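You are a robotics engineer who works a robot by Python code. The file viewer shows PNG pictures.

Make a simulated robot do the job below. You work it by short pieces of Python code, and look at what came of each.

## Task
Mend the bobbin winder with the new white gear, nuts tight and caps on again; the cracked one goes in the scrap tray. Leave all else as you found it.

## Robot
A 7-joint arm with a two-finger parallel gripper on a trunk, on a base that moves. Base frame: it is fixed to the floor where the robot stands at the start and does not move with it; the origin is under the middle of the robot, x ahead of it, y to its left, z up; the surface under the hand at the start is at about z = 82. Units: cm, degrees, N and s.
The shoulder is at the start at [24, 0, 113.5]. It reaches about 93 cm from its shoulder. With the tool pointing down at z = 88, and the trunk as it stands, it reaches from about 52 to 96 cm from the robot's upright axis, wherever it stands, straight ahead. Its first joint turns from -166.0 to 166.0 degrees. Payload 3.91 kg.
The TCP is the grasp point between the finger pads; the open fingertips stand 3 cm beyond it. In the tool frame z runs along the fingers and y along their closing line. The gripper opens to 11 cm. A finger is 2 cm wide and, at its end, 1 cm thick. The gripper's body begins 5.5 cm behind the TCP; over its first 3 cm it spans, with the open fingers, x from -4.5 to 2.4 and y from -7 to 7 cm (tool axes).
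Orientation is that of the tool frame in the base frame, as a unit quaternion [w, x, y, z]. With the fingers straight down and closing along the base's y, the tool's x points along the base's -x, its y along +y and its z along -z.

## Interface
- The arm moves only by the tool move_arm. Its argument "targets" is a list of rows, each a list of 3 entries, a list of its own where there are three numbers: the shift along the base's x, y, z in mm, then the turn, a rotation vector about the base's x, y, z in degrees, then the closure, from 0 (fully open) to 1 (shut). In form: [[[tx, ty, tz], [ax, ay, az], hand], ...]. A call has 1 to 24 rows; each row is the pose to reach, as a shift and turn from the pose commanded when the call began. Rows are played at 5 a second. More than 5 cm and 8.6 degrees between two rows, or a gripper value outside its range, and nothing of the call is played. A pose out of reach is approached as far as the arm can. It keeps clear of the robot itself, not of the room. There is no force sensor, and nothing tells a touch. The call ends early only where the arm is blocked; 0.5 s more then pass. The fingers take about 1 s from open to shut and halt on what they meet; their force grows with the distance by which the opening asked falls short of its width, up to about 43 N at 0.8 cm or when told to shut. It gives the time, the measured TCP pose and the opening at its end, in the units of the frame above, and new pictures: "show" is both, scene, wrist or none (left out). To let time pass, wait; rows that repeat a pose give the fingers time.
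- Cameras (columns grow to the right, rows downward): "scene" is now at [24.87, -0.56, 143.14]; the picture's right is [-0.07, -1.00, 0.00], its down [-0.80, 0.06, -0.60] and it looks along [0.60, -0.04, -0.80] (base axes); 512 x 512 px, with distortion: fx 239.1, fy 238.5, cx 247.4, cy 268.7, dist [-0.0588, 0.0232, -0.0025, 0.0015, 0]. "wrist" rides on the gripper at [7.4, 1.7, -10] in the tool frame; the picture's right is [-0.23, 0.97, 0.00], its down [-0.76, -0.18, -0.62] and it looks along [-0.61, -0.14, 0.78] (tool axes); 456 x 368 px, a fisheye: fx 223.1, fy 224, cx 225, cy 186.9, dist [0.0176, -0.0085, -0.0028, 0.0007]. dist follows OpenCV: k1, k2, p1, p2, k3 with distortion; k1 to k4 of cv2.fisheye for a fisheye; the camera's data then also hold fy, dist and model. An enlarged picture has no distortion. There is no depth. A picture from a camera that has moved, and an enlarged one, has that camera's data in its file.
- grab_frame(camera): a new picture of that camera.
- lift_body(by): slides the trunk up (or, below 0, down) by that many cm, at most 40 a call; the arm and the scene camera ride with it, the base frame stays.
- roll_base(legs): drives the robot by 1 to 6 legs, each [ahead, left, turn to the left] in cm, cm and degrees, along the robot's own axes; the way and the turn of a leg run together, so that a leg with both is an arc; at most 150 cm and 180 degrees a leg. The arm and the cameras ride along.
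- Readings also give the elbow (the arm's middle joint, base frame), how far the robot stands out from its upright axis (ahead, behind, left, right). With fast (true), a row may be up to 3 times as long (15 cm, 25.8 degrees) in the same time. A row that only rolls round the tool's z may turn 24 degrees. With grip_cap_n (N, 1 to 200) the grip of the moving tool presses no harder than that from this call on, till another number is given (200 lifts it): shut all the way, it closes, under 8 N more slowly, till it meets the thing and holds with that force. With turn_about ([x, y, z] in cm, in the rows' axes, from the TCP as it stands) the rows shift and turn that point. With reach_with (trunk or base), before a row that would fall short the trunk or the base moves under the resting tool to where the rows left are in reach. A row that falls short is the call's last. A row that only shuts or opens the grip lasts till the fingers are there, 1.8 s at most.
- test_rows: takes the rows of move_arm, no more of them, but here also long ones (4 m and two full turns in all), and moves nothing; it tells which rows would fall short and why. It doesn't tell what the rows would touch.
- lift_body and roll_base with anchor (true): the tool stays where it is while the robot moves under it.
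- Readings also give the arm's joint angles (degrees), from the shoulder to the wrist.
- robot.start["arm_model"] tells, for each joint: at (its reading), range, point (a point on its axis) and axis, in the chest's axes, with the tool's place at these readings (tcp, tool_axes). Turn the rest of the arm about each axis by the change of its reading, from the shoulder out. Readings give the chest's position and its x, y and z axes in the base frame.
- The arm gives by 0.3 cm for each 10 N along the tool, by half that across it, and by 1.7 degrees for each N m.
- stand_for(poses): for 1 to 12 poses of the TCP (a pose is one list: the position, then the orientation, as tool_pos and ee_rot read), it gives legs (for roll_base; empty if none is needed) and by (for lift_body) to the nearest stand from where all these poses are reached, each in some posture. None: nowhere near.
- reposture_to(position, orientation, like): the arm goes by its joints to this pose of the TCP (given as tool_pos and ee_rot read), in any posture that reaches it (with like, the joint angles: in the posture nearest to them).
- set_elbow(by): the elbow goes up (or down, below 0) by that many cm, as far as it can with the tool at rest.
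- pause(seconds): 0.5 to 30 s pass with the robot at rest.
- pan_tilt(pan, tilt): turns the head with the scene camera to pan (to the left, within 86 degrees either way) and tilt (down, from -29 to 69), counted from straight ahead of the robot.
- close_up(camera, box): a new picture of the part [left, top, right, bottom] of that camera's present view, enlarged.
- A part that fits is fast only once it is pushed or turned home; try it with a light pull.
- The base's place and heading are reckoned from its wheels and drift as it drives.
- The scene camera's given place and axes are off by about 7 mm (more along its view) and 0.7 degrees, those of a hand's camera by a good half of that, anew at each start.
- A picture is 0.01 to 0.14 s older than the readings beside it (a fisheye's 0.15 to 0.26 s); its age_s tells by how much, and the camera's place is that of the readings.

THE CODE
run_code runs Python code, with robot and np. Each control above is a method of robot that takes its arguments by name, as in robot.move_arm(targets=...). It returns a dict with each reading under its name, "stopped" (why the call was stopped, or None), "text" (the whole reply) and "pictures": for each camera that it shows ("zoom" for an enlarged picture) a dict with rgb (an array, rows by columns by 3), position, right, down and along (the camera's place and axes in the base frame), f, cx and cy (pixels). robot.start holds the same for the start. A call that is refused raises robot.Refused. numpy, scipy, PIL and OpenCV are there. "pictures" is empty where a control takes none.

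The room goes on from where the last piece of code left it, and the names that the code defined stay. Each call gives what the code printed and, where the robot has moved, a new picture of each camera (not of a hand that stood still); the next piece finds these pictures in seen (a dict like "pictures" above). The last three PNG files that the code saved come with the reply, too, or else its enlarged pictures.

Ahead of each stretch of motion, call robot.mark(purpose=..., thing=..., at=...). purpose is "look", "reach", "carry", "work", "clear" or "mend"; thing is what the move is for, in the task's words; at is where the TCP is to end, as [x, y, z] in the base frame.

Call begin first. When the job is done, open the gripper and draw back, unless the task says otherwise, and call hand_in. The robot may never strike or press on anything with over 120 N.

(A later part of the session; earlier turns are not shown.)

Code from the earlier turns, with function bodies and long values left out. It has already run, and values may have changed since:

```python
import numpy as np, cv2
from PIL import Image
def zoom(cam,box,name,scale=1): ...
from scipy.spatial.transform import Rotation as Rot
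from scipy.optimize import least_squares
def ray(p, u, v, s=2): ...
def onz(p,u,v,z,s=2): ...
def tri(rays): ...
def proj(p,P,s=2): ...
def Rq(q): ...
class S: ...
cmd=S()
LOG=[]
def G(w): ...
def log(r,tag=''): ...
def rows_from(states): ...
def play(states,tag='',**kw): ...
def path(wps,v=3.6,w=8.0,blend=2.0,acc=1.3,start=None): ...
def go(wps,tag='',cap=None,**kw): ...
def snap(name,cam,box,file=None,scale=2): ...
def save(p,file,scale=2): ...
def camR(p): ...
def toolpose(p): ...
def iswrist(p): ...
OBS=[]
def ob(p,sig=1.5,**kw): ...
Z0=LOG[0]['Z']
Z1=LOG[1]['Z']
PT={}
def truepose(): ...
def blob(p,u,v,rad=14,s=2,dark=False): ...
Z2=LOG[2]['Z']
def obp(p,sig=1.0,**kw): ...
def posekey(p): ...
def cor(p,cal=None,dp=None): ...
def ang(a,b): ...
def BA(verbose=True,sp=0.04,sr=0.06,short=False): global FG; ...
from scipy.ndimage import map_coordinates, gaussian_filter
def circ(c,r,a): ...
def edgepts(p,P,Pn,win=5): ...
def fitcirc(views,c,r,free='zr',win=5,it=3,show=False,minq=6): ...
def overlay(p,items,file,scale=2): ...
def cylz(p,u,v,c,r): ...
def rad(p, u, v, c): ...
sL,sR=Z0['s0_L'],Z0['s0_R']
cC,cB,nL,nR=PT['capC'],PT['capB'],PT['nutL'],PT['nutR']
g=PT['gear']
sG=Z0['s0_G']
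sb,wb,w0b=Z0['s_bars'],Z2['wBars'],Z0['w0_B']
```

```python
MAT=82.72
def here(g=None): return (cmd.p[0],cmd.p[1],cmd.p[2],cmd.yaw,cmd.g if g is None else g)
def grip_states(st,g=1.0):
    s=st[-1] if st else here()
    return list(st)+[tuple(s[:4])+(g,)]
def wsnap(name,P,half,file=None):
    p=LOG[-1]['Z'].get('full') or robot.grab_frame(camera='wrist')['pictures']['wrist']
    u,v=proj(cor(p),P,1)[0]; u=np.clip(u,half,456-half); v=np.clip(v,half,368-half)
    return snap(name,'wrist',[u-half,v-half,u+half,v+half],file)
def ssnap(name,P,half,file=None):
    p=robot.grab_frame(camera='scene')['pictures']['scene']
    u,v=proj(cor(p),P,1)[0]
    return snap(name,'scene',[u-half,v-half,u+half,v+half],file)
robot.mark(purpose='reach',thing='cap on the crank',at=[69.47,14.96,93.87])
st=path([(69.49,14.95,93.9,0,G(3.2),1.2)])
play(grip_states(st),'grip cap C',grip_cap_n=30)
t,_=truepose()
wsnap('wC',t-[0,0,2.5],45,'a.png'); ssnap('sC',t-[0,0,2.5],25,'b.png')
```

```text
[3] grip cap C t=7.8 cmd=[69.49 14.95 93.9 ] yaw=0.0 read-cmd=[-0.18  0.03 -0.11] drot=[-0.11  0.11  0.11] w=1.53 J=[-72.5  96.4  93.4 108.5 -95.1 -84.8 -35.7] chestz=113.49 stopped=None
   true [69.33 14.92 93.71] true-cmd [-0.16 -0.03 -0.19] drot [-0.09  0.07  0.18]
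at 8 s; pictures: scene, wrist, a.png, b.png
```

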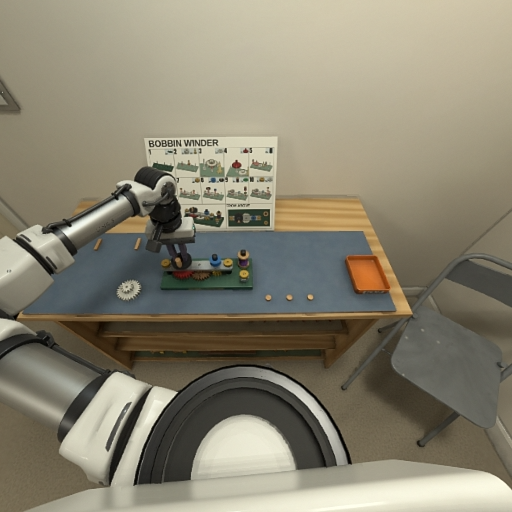

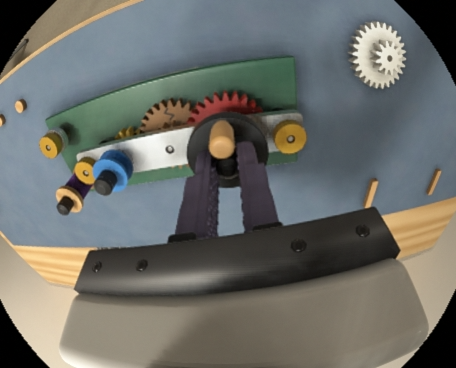

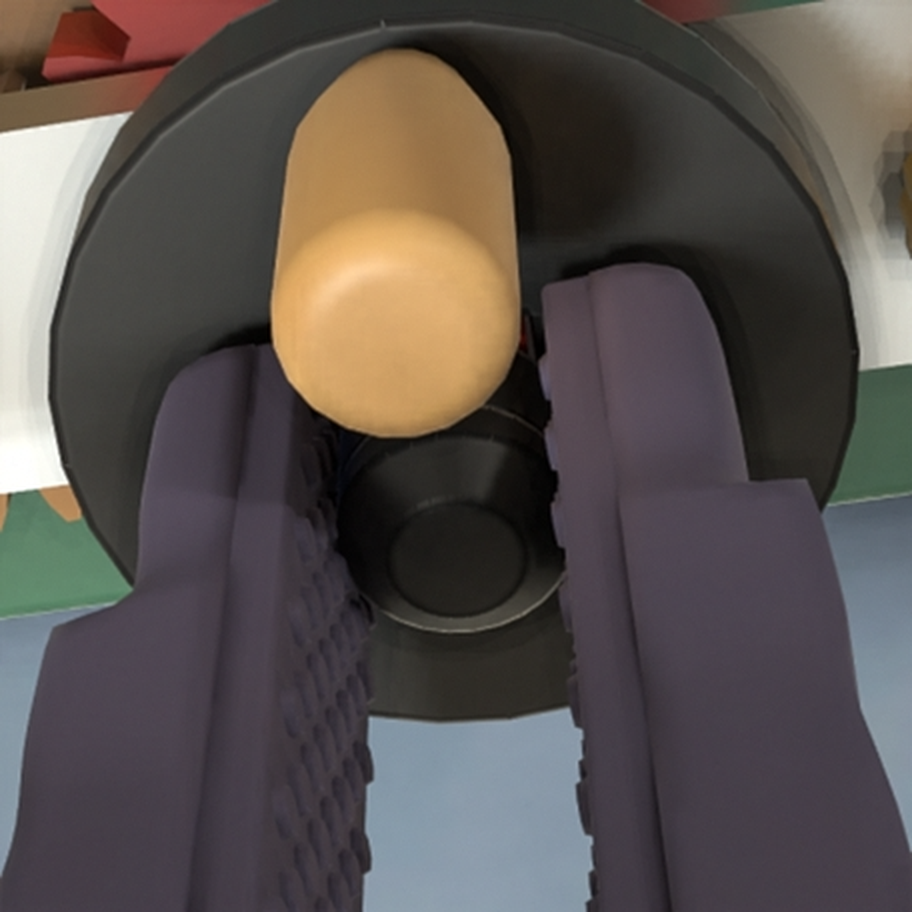

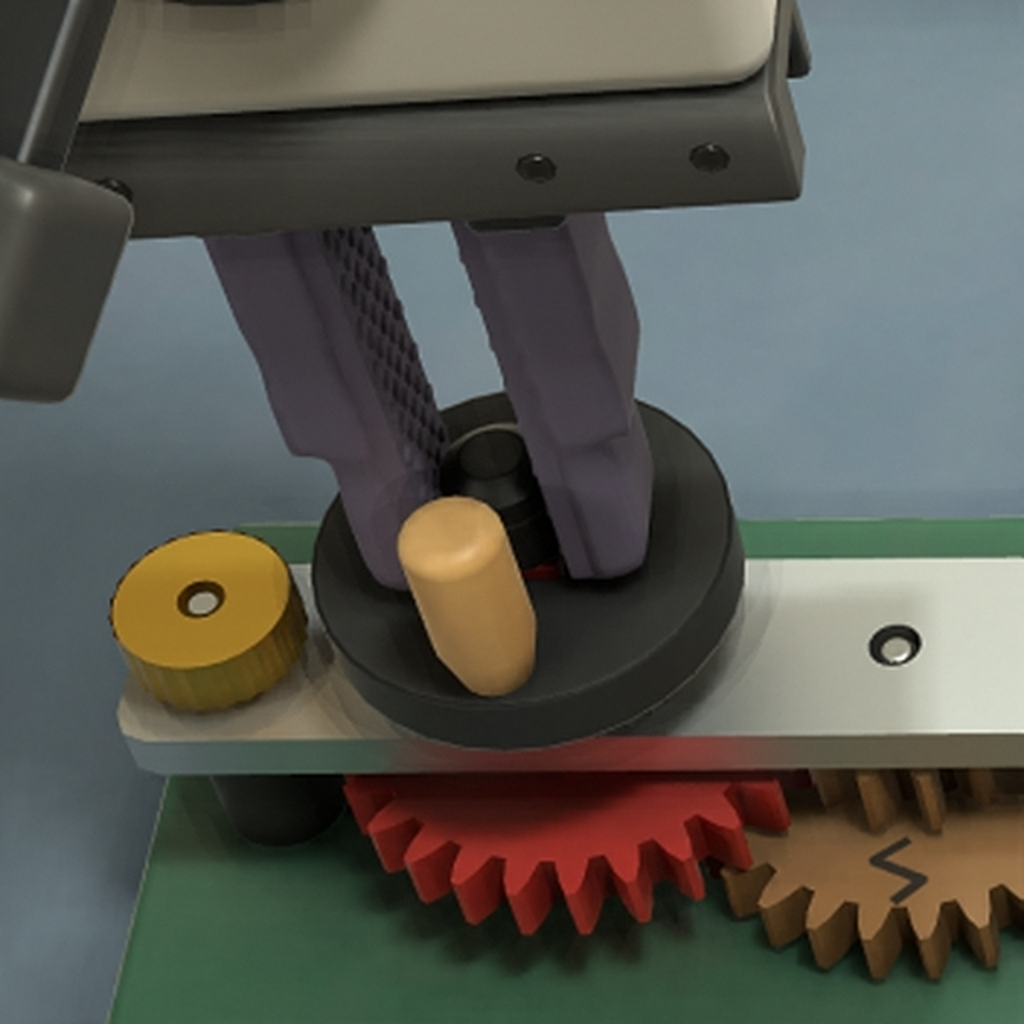

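```python
def autopins(names,half=22,add=True,tag=''):
    out={}
    for n in names:
        p=wsnap('p_'+n+tag,PT[n],half); u,v=proj(cor(p),PT[n])[0]
        try: a,b,r=blob(p,u,v,rad=40)
        except Exception as ex: print(n,'fail'); continue
        q=cor(p); dep=(PT[n]-q['position'])@q['along']; rr=r/2/p['f']*dep
        Q=onz(q,a,b,PT[n][2]); ok=0.14<rr<0.26 and np.linalg.norm(Q-PT[n])<0.2
        print('  pin',n,'px',np.array([a-u,b-v]),'r',round(rr,3),'dxy',(Q-PT[n])[:2],ok); out[n]=Q
        if add and ok: OBS.append((n,p,a,b,2.0))
    return out
autopins(['nutL','mid','nutR','nutT'])
Z3=LOG[3]['Z']; ob(Z3['wC'],2,capC=(458,558))
print(proj(cor(Z3['wC']),PT['capC']))
def intool(P,e=None):
    e=e or LOG[-1]; return e['R'].T@(np.array(P)-e['t'])
print('cap in tool',intool(onz(cor(Z3['wC']),458,558,PT['capC'][2])))
```

```text
pin nutL px [-18.82 -16.5 ] r 0.191 dxy [-0.11 -0.08] True
  pin mid px [-13.3 -14.2] r 0.196 dxy [-0.09 -0.04] True
  pin nutR px [ -9.24 -13.83] r 0.182 dxy [-0.1   0.01] True
  pin nutT px [-6.77 -9.  ] r 0.194 dxy [-0.08  0.01] True
[[465.95 571.63]]
cap in tool [-0.01  0.02  1.45]
at 8 s; pictures: 066_zoom.png, 067_zoom.png, 068_zoom.png
```

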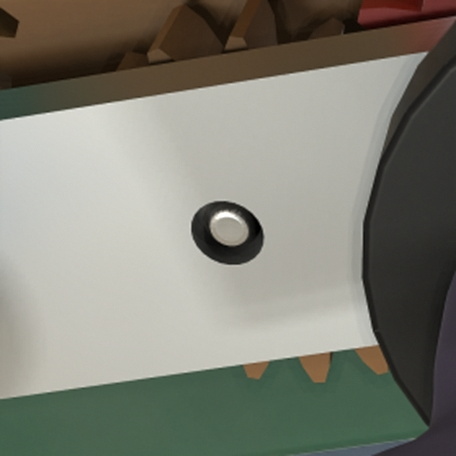

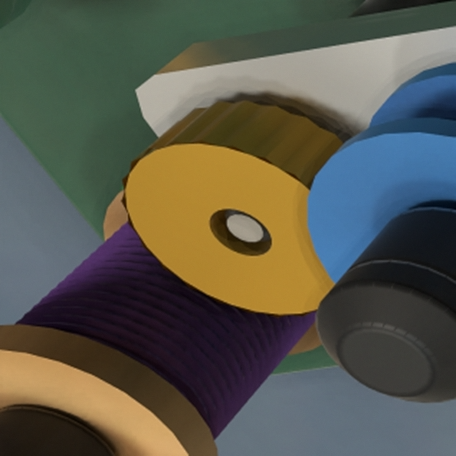

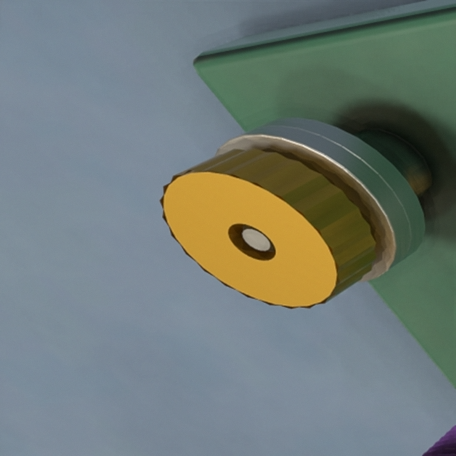

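```python
def fitpose(i=-1):
    e=LOG[i]; p=[v for v in e['Z'].values() if iswrist(v)][-1]
    t,Rt=toolpose(cor(p,{'w':np.zeros(6)})); Rc=Rot.from_euler('z',e['yaw'],degrees=True).as_matrix()@np.diag([-1.,1,-1])
    e['t']=t;e['R']=Rt
    print('   fit',i,t,'fit-cmd',t-e['p'],'drot',Rot.from_matrix(Rt@Rc.T).as_rotvec(degrees=True)); return t
BA(sp=0.07,sr=0.1)
for i in range(4): fitpose(i)
robot.mark(purpose='work',thing='cap on the crank',at=[69.49,14.95,96.4])
e=go([(69.49,14.95,96.4,0,1,0.5)],'pull cap C')
t,_=truepose()
wsnap('wC',t-[0,0,2.5],45,'a.png'); ssnap('sC',t-[0,0,4],25,'b.png')
```

```text
w [ 0.05 -0.09  0.12 -0.13 -0.19 -0.19] [0.19 0.15 0.09 0.04 0.06 0.08]
s [ 0.19  0.53  0.19 -0.49 -0.33  0.68] [0.25 0.25 0.13 0.25 0.28 0.25]
fg [0.96 3.  ] [0.01 0.05] {'s1': 7.56, 's2': 3.39, 'w0': 11.07, 'w1': 7.51, 'w2': 3.77}
capB [68.84  5.34 92.2 ] [0.07 0.07 0.11]
capC [69.46 14.94 92.2 ] [0.06 0.05 0.09]
capS [71.09 -2.81 90.78] [0.09 0.1  0.13]
gear [64.85 31.48 85.06] [0.08 0.05 0.11]
mid [69.16 10.11 87.73] [0.07 0.06 0.11]
nutL [69.77 19.74 88.97] [0.07 0.05 0.1 ]
nutR [68.65  1.79 88.96] [0.08 0.08 0.12]
nutT [65.24 -2.64 87.55] [0.08 0.1  0.13]
[0.0, 24.87, -0.56, 143.14] [-0.02  0.04 -0.03 -0.01 -0.01 -0.02]
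[0.0, 24.87, -0.55, 142.97] [-0.06  0.03  0.    0.   -0.   -0.02]
[1.0, 49.54, 44.22, 121.67] [-0.06  0.02 -0.07 -0.03 -0.01  0.03]
[1.0, 58.35, 25.67, 112.99] [ 0.03  0.02  0.01  0.01  0.03 -0.04]
[1.0, 61.92, 16.54, 107.43] [-0.02 -0.    0.04 -0.02 -0.05 -0.02]
[1.0, 61.94, 16.61, 103.72] [ 0.05 -0.03  0.03  0.03  0.02  0.04]
chi2 30.995589262393985 dof 84
fing [ 1.87  1.46 -1.28 -0.34  0.33 -0.11 -0.51  0.86  0.69 -1.48 -1.69  1.12 -0.82 -0.42  0.1  -0.76  0.21  1.42  0.23  0.29 -1.3  -0.54  0.94 -0.55
 -0.35  0.05 -1.08 -0.83  0.06  4.34 -1.14  1.42]
   fit 0 [ 56.92  42.51 111.71] fit-cmd [ 0.24  0.12 -0.02] drot [-0.02 -0.07 -0.02]
   fit 1 [ 65.8   24.05 102.98] fit-cmd [ 0.3   0.05 -0.02] drot [ 0.18 -0.23  0.07]
   fit 2 [69.31 14.78 97.42] fit-cmd [-0.06 -0.02 -0.08] drot [-0.17 -0.03  0.17]
   fit 3 [69.37 14.95 93.75] fit-cmd [-0.12 -0.   -0.15] drot [-0.04  0.05  0.21]
[4] pull cap C t=9.3 cmd=[69.49 14.95 96.4 ] yaw=0.0 read-cmd=[-0.2   0.11  0.03] drot=[-0.23  0.11  0.11] w=1.53 J=[-72.7  97.8  90.6 108.1 -97.4 -87.  -35.4] chestz=113.5 stopped=None
   true [69.37 14.98 96.28] true-cmd [-0.12  0.03 -0.12] drot [-0.25  0.02  0.17]
at 9 s; pictures: scene, wrist, a.png, b.png
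```

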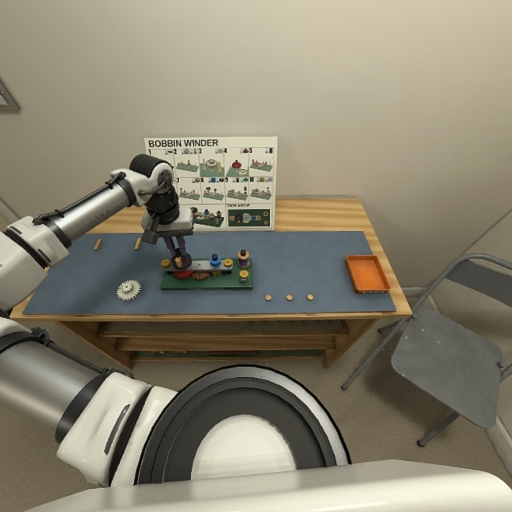

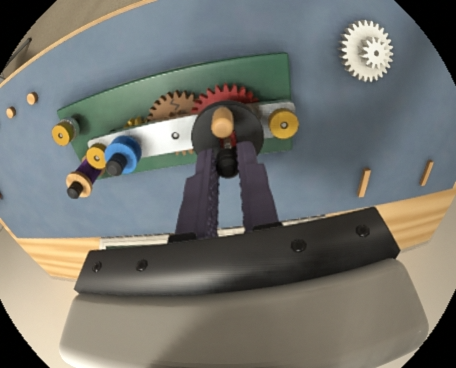

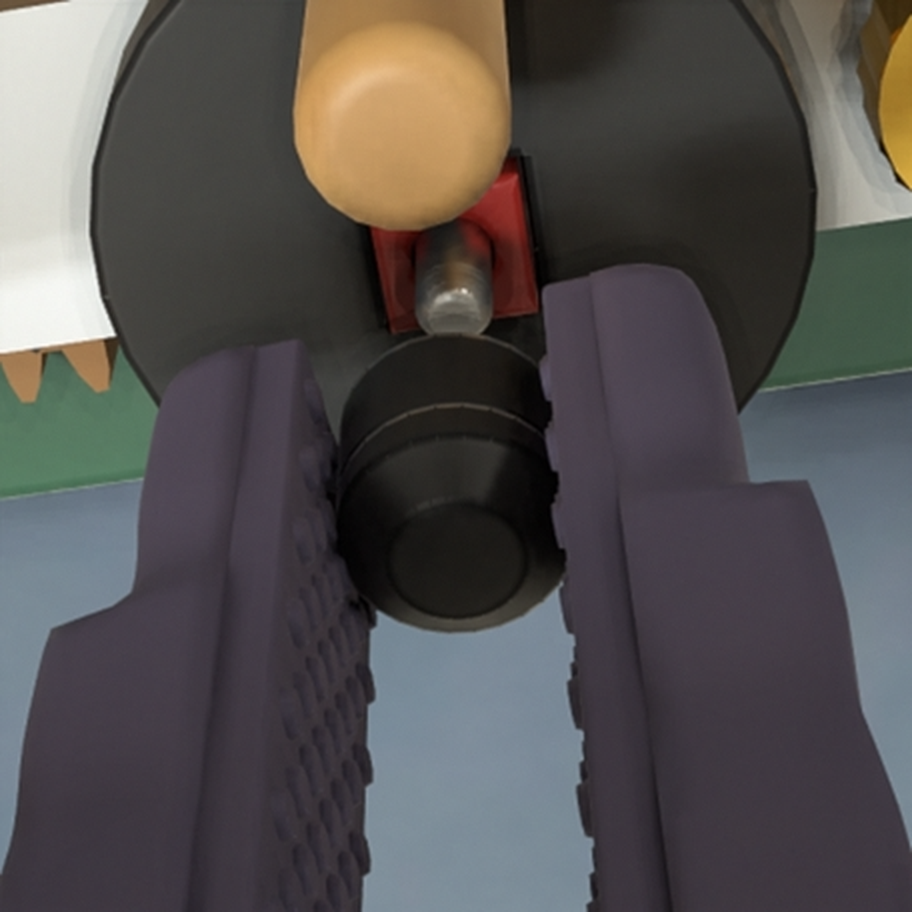

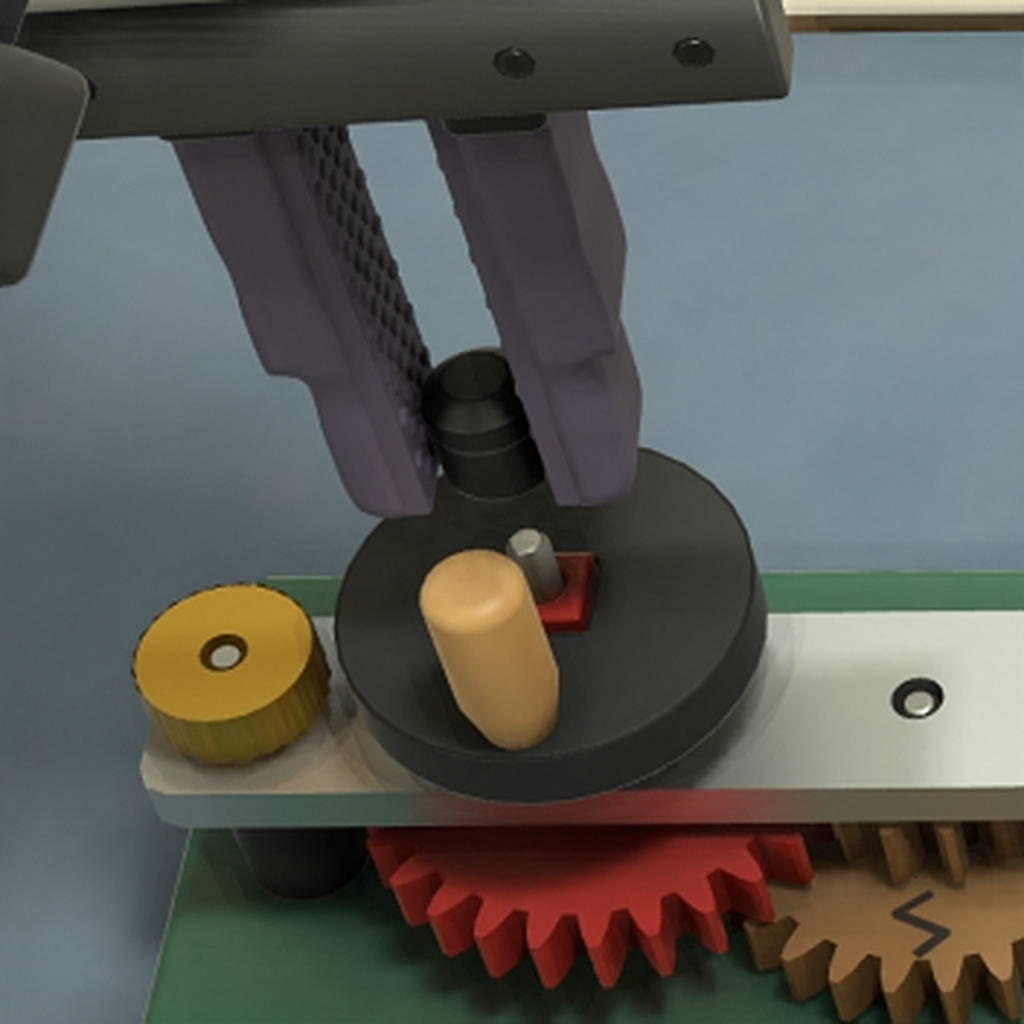

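```python
MAT=82.66
Z4=LOG[4]['Z']
print('pin C',tri([ray(cor(Z4['wC']),453,305),ray(cor(Z4['sC']),526,541)]), cylz(Z4['sC'],526,541,PT['capC'],0.001) if False else rad(Z4['sC'],526,541,PT['capC']))
robot.mark(purpose='carry',thing='cap of the crank',at=[79.5,15,85.9])
st=path([(73,15,96.6,0,1),(79.5,15,95,0,1),(79.5,15,87,0,1),(79.5,15,85.92,0,1,0.5)],blend=3)
play(st,'cap C on mat')
t,_=truepose()
wsnap('wC',t-[0,0,2.5],45,'a.png'); ssnap('sC',t-[0,0,2.5],20,'b.png')
```

```text
pin C (array([69.29, 14.97, 91.69]), [np.float64(0.05734758215438706), np.float64(0.05734758215436201)]) [ 0.05 91.58]
[5] cap C on mat t=11.4 cmd=[79.5  15.   85.92] yaw=0.0 read-cmd=[-0.27  0.03 -0.09] drot=[ 0.   -0.11  0.11] w=1.53 J=[-57.7  89.3  99.5  85.6 -90.  -80.4 -28.2] chestz=113.52 stopped=None
   true [79.17 15.03 85.84] true-cmd [-0.33  0.03 -0.08] drot [ 0.   -0.06  0.07]
at 11 s; pictures: scene, wrist, a.png, b.png
```

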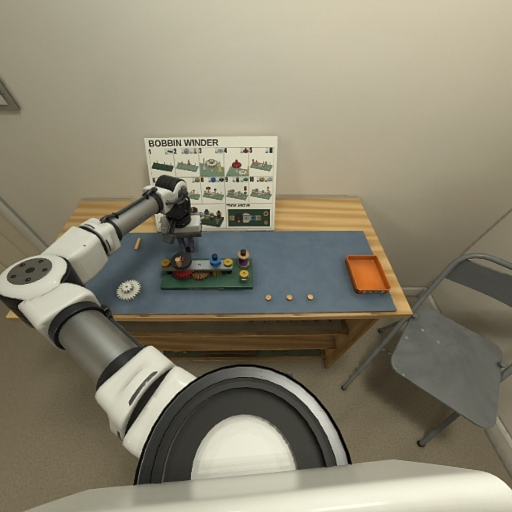

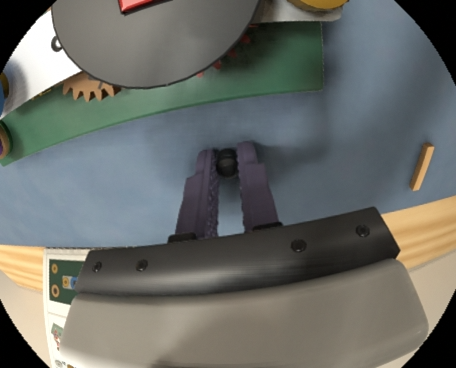

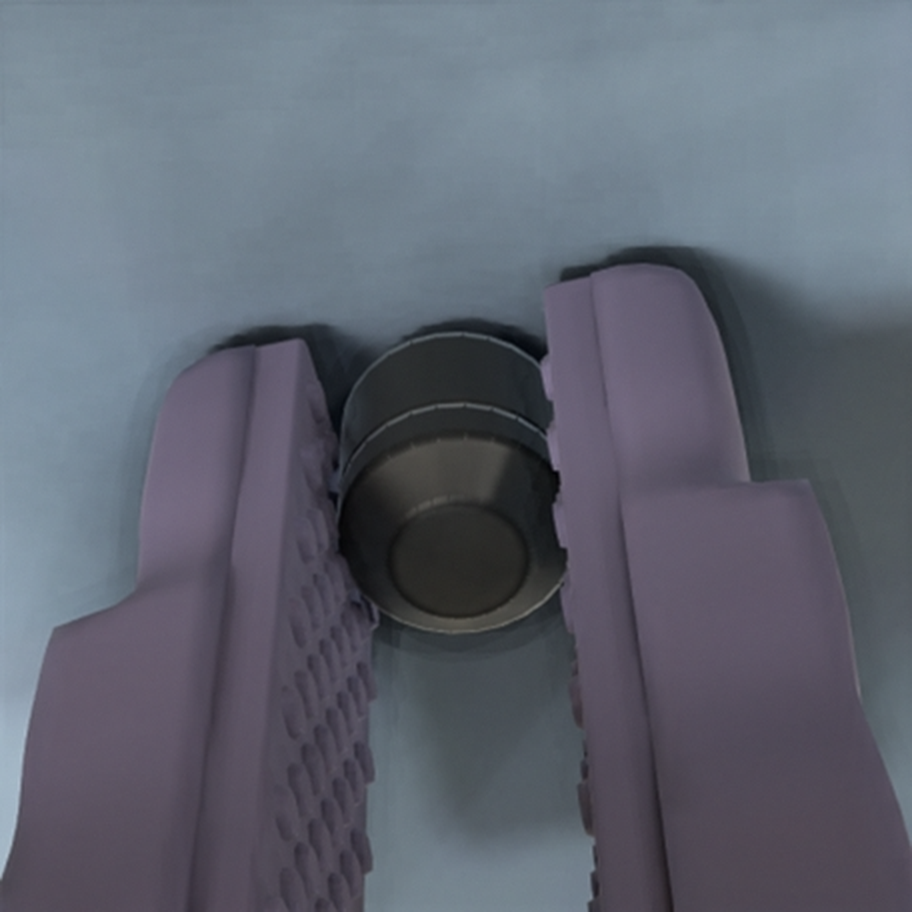

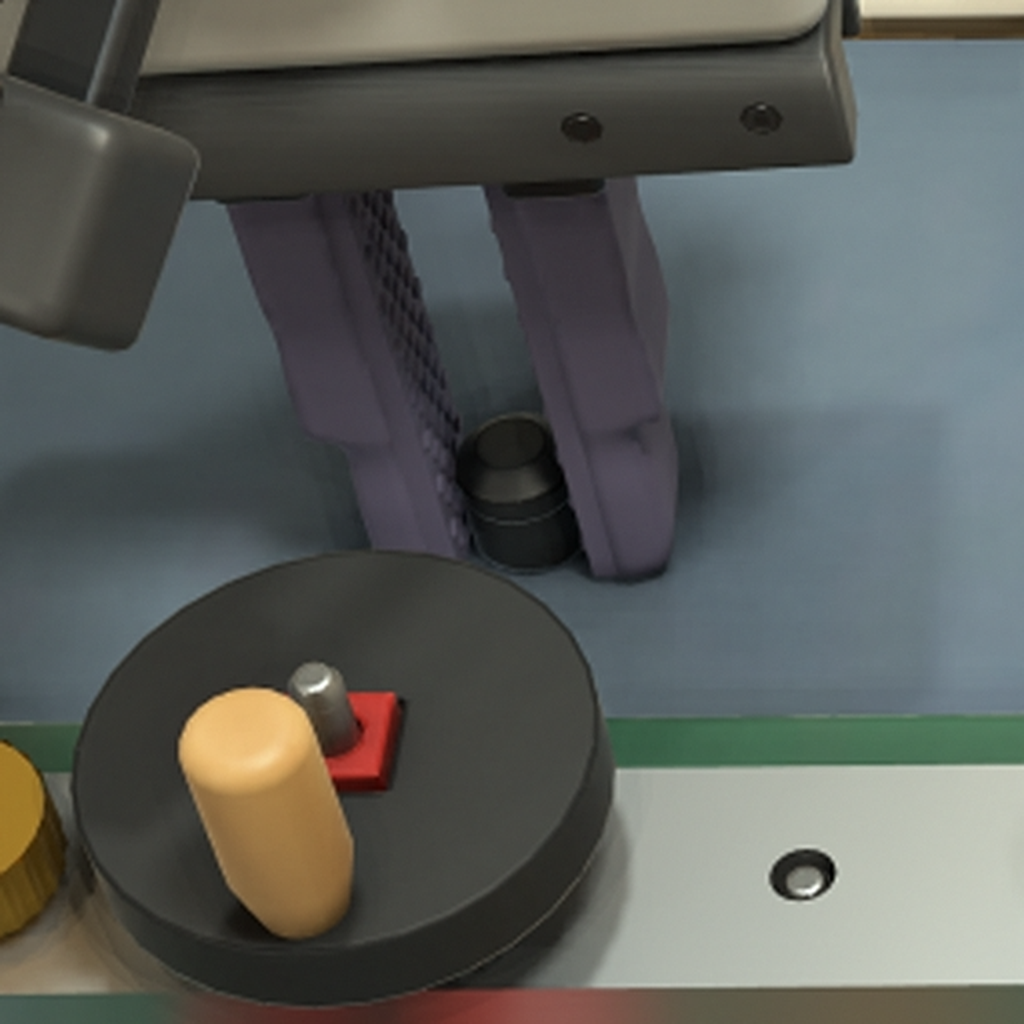

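```python
PARK={'capC':dict(cmd=cmd.p.copy(),t=LOG[-1]['t'].copy(),yaw=0)}
GRASP={'capC':dict(cmd=LOG[3]['p'].copy(),t=LOG[3]['t'].copy(),yaw=0)}
robot.mark(purpose='clear',thing='cap of the crank',at=[79.5,15,89])
play([here(G(3.0))],'release')
robot.mark(purpose='reach',thing='cap on the bobbin',at=[68.9,5.35,93.8])
e=go([(79.5,15,91,0,G(3),2.5),(77.5,13,97.5,0,G(3)),(68.95,5.34,97.5,0,G(3)),(68.95,5.34,93.92,0,G(3),1.2)],'at cap B',blend=2)
robot.pause(seconds=0.5)
t,_=truepose()
autopins(['nutL','mid','nutT'])
p=wsnap('wC',t-[0,0,2.5],45,'a.png'); print(proj(cor(p),PT['capB'])); ssnap('sC',[75,10,87],30,'b.png')
```

```text
[6] release t=12.2 cmd=[79.5  15.   85.92] yaw=0.0 read-cmd=[-0.26  0.02 -0.09] drot=[ 0.   -0.11  0.11] w=3.01 J=[-57.7  89.3  99.5  85.6 -90.  -80.4 -28.2] chestz=113.52 stopped=None
[7] at cap B t=14.8 cmd=[68.95  5.34 93.92] yaw=0.0 read-cmd=[-0.27  0.09 -0.07] drot=[ 0.11 -0.11  0.11] w=3.01 J=[-63.8  96.9  93.2 114.2 -94.9 -84.3 -50. ] chestz=113.58 stopped=None
   true [68.8   5.45 93.84] true-cmd [-0.15  0.11 -0.08] drot [-0.   -0.16  0.05]
  pin nutL px [10.13 -8.87] r 0.198 dxy [-0.05  0.05] True
  pin mid px [ 29.73 -14.58] r 0.207 dxy [-0.04  0.15] True
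  pin nutT px [ 3.07 -0.43] r 0.144 dxy [0.   0.02] True
[[441.66 548.81]]
at 15 s; pictures: scene, wrist, a.png, b.png
```

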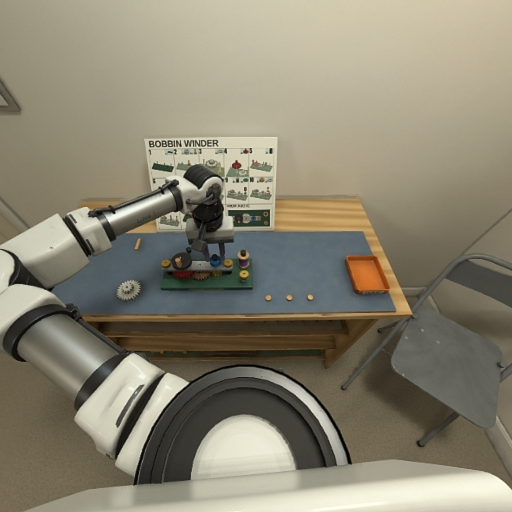

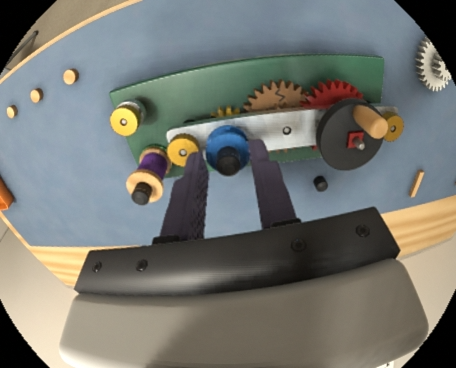

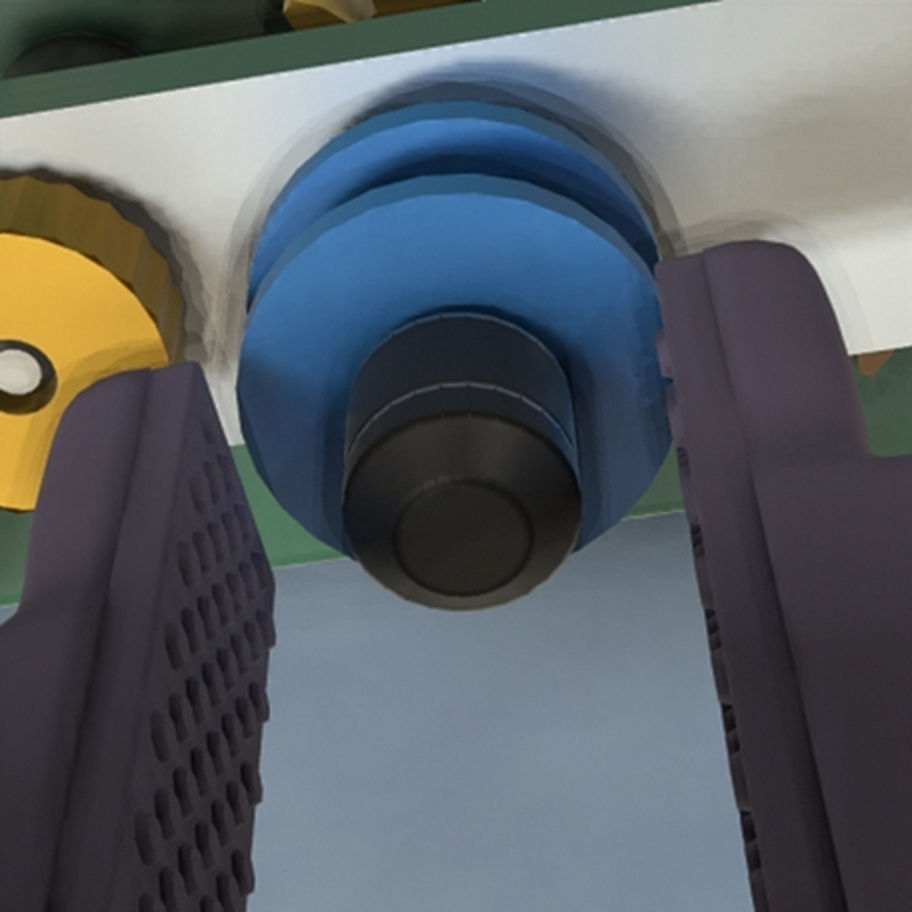

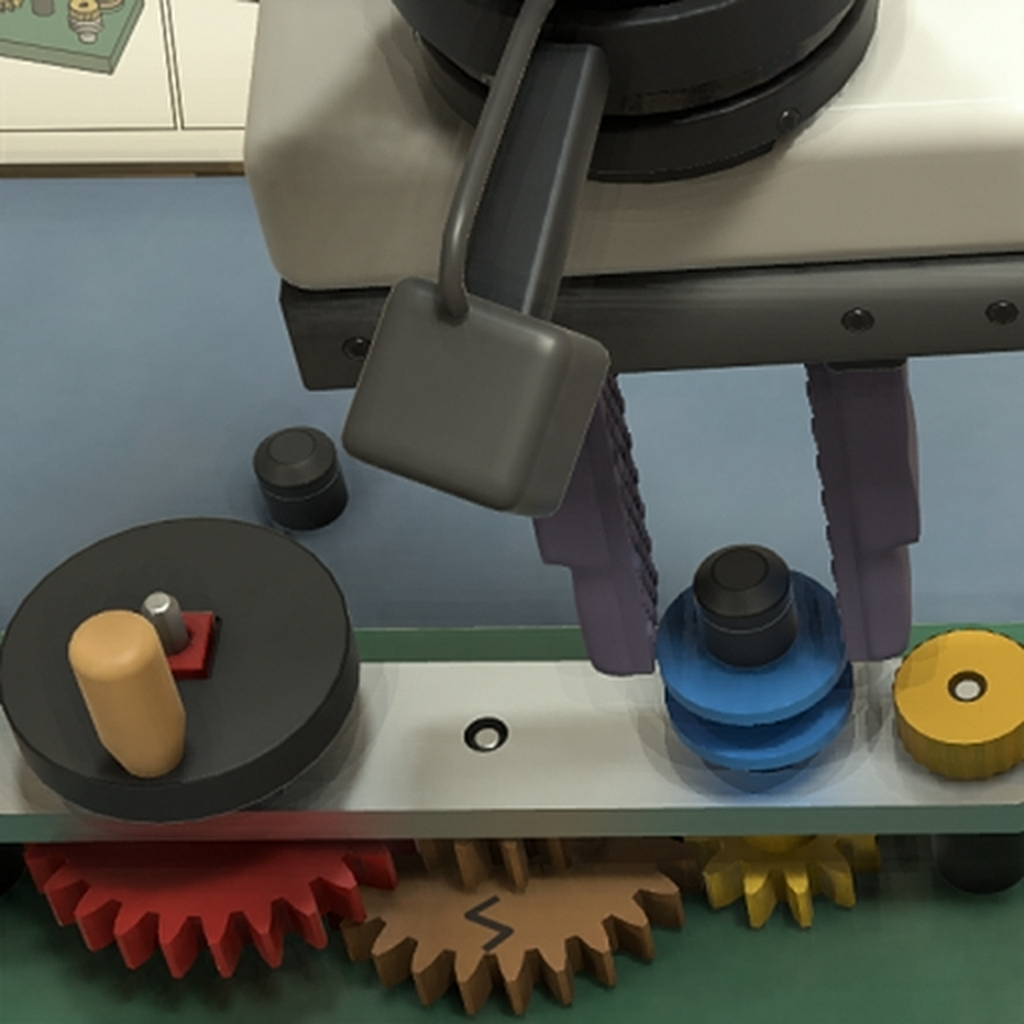

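```python
Z7=LOG[7]['Z']
OBS[:]=[o for o in OBS if not (o[1] is Z7['p_nutT'])]
ob(Z7['wC'],2,capB=(464,537),nutR=(18,371))
def circobs(name,p,c,r,a0=0,a1=360,sig=1.5,win=8,dz=0.0,verbose=True):
    # centre of a level circle of known radius, as an observation of point 'name' (which lies dz below the circle)
    x,n,m=fitcirc([(p,a0,a1)],c,r,'xy',win=win,it=4)
    u,v=proj(cor(p),x[:3]-[0,0,dz])[0]
    if verbose: print('  circ',name,(x[:2]-c[:2]),n,m)
    if m<0.6 and n>20: OBS.append((name,p,u,v,sig))
    return x
circobs('nutT',Z7['p_nutT'],PT['nutT']+[0,0,.08],1.23,dz=.08,win=16)
BA(sp=0.08,sr=0.1); fitpose(7)
print('cap in tool',intool(PT['capB']))
robot.mark(purpose='work',thing='cap on the bobbin',at=[68.95,5.34,96.4])
play([here(1.0)],'grip cap B',grip_cap_n=30)
GRASP['capB']=dict(cmd=cmd.p.copy(),t=LOG[7]['t'].copy(),yaw=0)
e=go([(68.95,5.34,96.4,0,1,0.5)],'pull cap B')
t,_=truepose()
wsnap('wC',t-[0,0,2.5],45,'a.png'); ssnap('sC',t-[0,0,4],25,'b.png')
```

```text
circ nutT [-0.03  0.21] 90 0.23
w [ 0.05 -0.03  0.14 -0.15 -0.19 -0.19] [0.19 0.14 0.08 0.04 0.06 0.07]
s [ 0.15  0.38  0.19 -0.43 -0.38  0.92] [0.25 0.23 0.12 0.24 0.27 0.23]
fg [0.96 3.  ] [0.01 0.05] {'s1': 7.55, 's2': 3.38, 'w0': 11.07, 'w1': 7.5, 'w2': 3.77}
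capB [68.83  5.41 92.2 ] [0.06 0.06 0.1 ]
capC [69.44 14.98 92.2 ] [0.06 0.04 0.09]
capS [71.06 -2.7  90.79] [0.08 0.09 0.12]
gear [64.84 31.5  85.08] [0.07 0.05 0.11]
mid [69.14 10.18 87.76] [0.07 0.05 0.1 ]
nutL [69.77 19.78 88.97] [0.06 0.05 0.09]
nutR [68.62  1.89 88.99] [0.07 0.07 0.11]
nutT [65.24 -2.54 87.57] [0.07 0.08 0.12]
[0.0, 24.87, -0.56, 143.14] [-0.02  0.04 -0.04 -0.01 -0.03 -0.02]
[0.0, 24.87, -0.55, 142.97] [-0.07  0.02  0.    0.01 -0.   -0.03]
[1.0, 49.54, 44.22, 121.67] [-0.05  0.02 -0.07 -0.04 -0.02  0.03]
[1.0, 58.35, 25.67, 112.99] [ 0.03  0.02 -0.    0.    0.05 -0.06]
[1.0, 61.37, 7.14, 103.82] [ 0.   -0.03  0.02 -0.   -0.09  0.06]
[1.0, 61.92, 16.54, 107.43] [-0.01  0.01  0.02 -0.02 -0.01 -0.05]
[1.0, 61.94, 16.61, 103.72] [ 0.05 -0.01  0.02  0.03  0.06  0.03]
chi2 36.951601851997296 dof 94
fing [ 1.79  1.68 -1.42 -0.15  0.27 -0.2  -0.69  0.6   0.82 -1.34 -1.65  1.21 -0.73 -0.5   0.26 -0.71  0.28  1.41  0.42  0.25 -1.49 -0.42  1.   -0.66
 -0.46  0.15 -1.05 -0.57  0.33  4.35 -0.84  1.71]
   fit 7 [68.8   5.36 93.9 ] fit-cmd [-0.15  0.02 -0.02] drot [ 0.   -0.19  0.07]
cap in tool [-0.02  0.05  1.71]
[8] grip cap B t=16.6 cmd=[68.95  5.34 93.92] yaw=0.0 read-cmd=[-0.27  0.14 -0.03] drot=[ 0.11 -0.11  0.23] w=1.51 J=[-63.8  96.9  93.1 114.2 -94.9 -84.4 -50.1] chestz=113.58 stopped=None
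[9] pull cap B t=18.2 cmd=[68.95  5.34 96.4 ] yaw=0.0 read-cmd=[-0.18  0.06  0.05] drot=[ 0.11 -0.11  0.11] w=1.51 J=[-63.9  98.2  90.3 113.7 -97.4 -86.5 -49.7] chestz=113.58 stopped=None
   true [68.91  5.32 96.43] true-cmd [-0.04 -0.02  0.03] drot [ 0.09 -0.07  0.16]
at 18 s; pictures: scene, wrist, a.png, b.png
```

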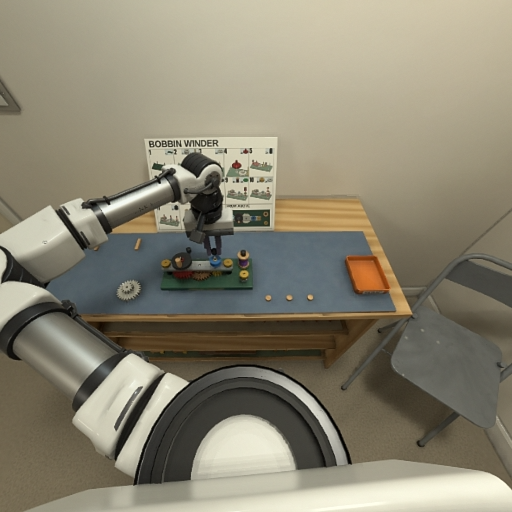

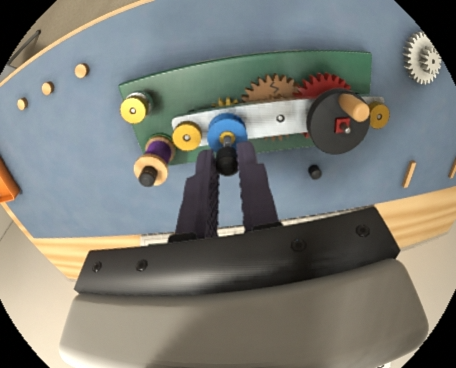

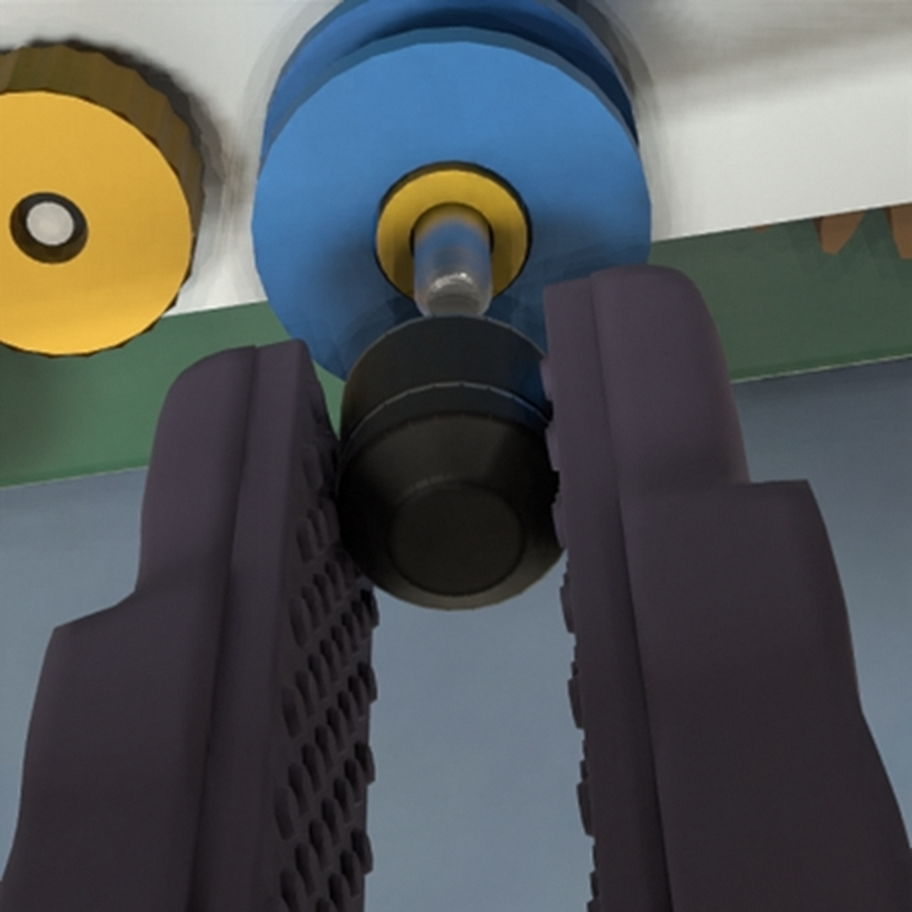

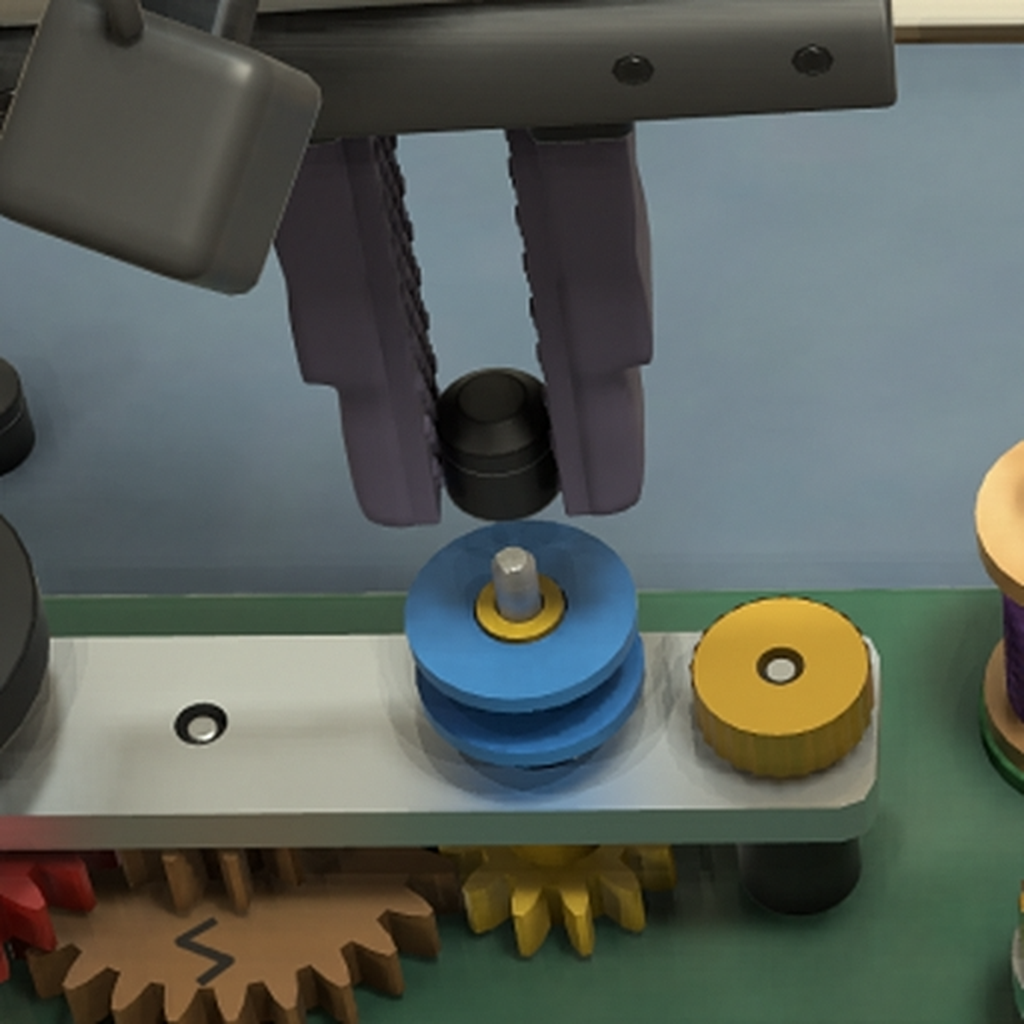

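```python
Z9=LOG[9]['Z']
print('pin B',rad(Z9['sC'],513,558,PT['capB']))
robot.mark(purpose='carry',thing='cap of the bobbin',at=[79,9,86])
st=path([(72.5,6.6,96.6,0,1),(79.2,9,95,0,1),(79.2,9,87.1,0,1),(79.2,9,86.03,0,1,0.5)],blend=3)
play(st,'cap B on mat')
t,_=truepose()
PARK['capB']=dict(cmd=cmd.p.copy(),t=t.copy(),yaw=0)
wsnap('wC',t-[0,0,2.5],45,'a.png')
print(robot.test_rows(targets=rows_from([(68.9,5.4,97,-60,0),(68.9,5.4,91.7,-60,0),(74,-11,85.8,-60,0),(69.5,15,92,-60,0),(75.5,32.5,85.8,-60,0),(84.1,39.6,86.5,-93.6,0)]))['text'])
```

```text
pin B [ 0.03 91.6 ]
[10] cap B on mat t=20.3 cmd=[79.2   9.   86.03] yaw=0.0 read-cmd=[-0.21 -0.04  0.03] drot=[ 0.   -0.11  0.11] w=1.51 J=[-53.7  89.8  99.6  89.5 -89.8 -80.3 -35.9] chestz=113.33 stopped=None
   true [79.    9.09 85.97] true-cmd [-0.2   0.09 -0.06] drot [-0.05 -0.19  0.11]
every row is in reach
at 20 s; pictures: scene, wrist, a.png
```

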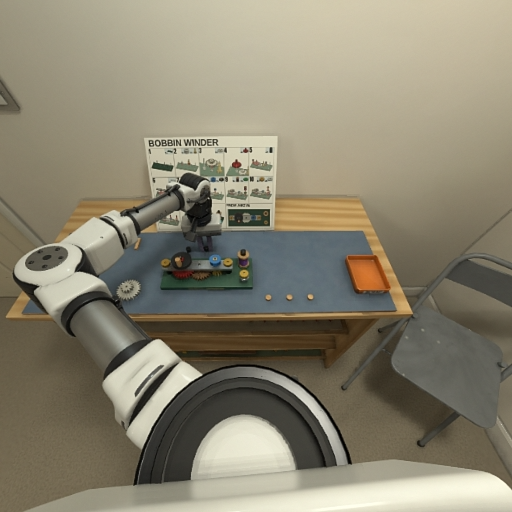

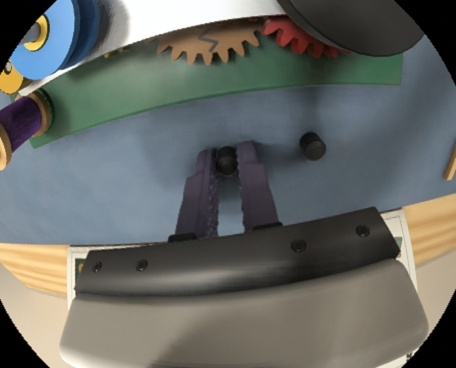

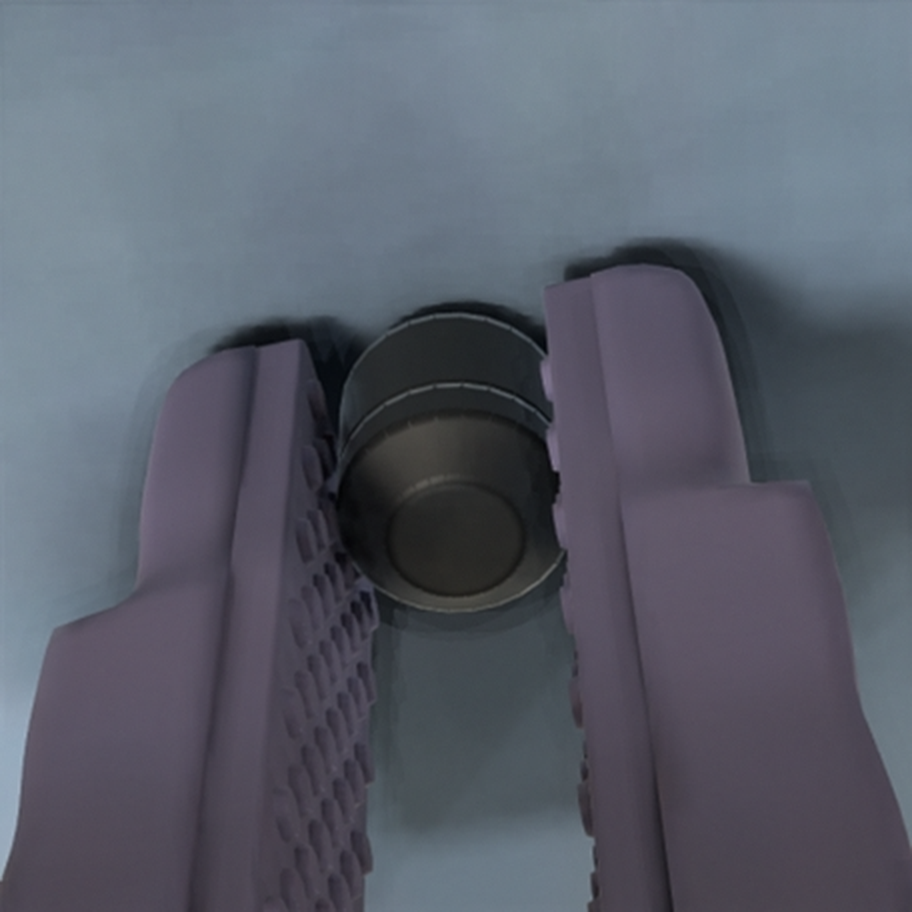

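```python
robot.mark(purpose='clear',thing='cap of the bobbin',at=[79,9,89])
play([here(G(3.0))],'release')
robot.mark(purpose='reach',thing='blue bobbin',at=[68.85,5.4,91.9])
e=go([(79.2,9,91,0,G(3),2.5),(77.5,8.4,97.5,-12,G(4.4)),(68.95,5.38,97.5,-58,G(4.4)),(68.95,5.38,95.3,-64,G(4.4),1.5)],'above bobbin',blend=2)
robot.pause(seconds=0.5)
t,_=truepose()
p=wsnap('wC',PT['capB']-[0,0,1.8],50,'a.png')
p=wsnap('wM',[69.4,13,89],50,'b.png')
def marks(tag='',nuts=('nutL','nutR','nutT'),mid=True,win=14):
    for n in nuts:
        p=wsnap('p_'+n+tag,PT[n],28); circobs(n,p,PT[n]+[0,0,.08],1.23,dz=.08,win=win)
    if mid:
        p=wsnap('p_mid'+tag,PT['mid'],22); u,v=proj(cor(p),PT['mid'])[0]
        circobs('midh',p,PT['midh'],0.35,win=win)
print(fitcirc([(Z3['p_mid'],0,360),(Z7['p_mid'],0,360),(Z2['wGears'],0,360),(Z1['wL'],0,360),(Z2['sF'],0,360)],PT['mid']+[0,0,.3],0.35,'xyzr',win=5))
ssnap('sC',[69,5,90],22,'c.png')
```

```text
[11] release t=21.1 cmd=[79.2   9.   86.03] yaw=0.0 read-cmd=[-0.1   0.2  -0.16] drot=[ 0.   -0.11  0.11] w=3.02 J=[-53.7  89.7  99.7  89.4 -89.7 -80.2 -35.8] chestz=113.33 stopped=None
[12] above bobbin t=24.2 cmd=[68.95  5.38 95.3 ] yaw=-64.0 read-cmd=[-0.09 -0.02 -0.21] drot=[ 0.    0.   -0.17] w=4.42 J=[-63.9  95.6  90.1 113.8 -95.1 -87.5  14.3] chestz=113.32 stopped=None
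   true [68.89  5.24 95.13] true-cmd [-0.06 -0.14 -0.17] drot [-0.12 -0.09 -0.08]
(array([69.15, 10.18, 87.88,  0.37]), 449, 0.22)
at 25 s; pictures: scene, wrist, a.png, b.png, c.png
```

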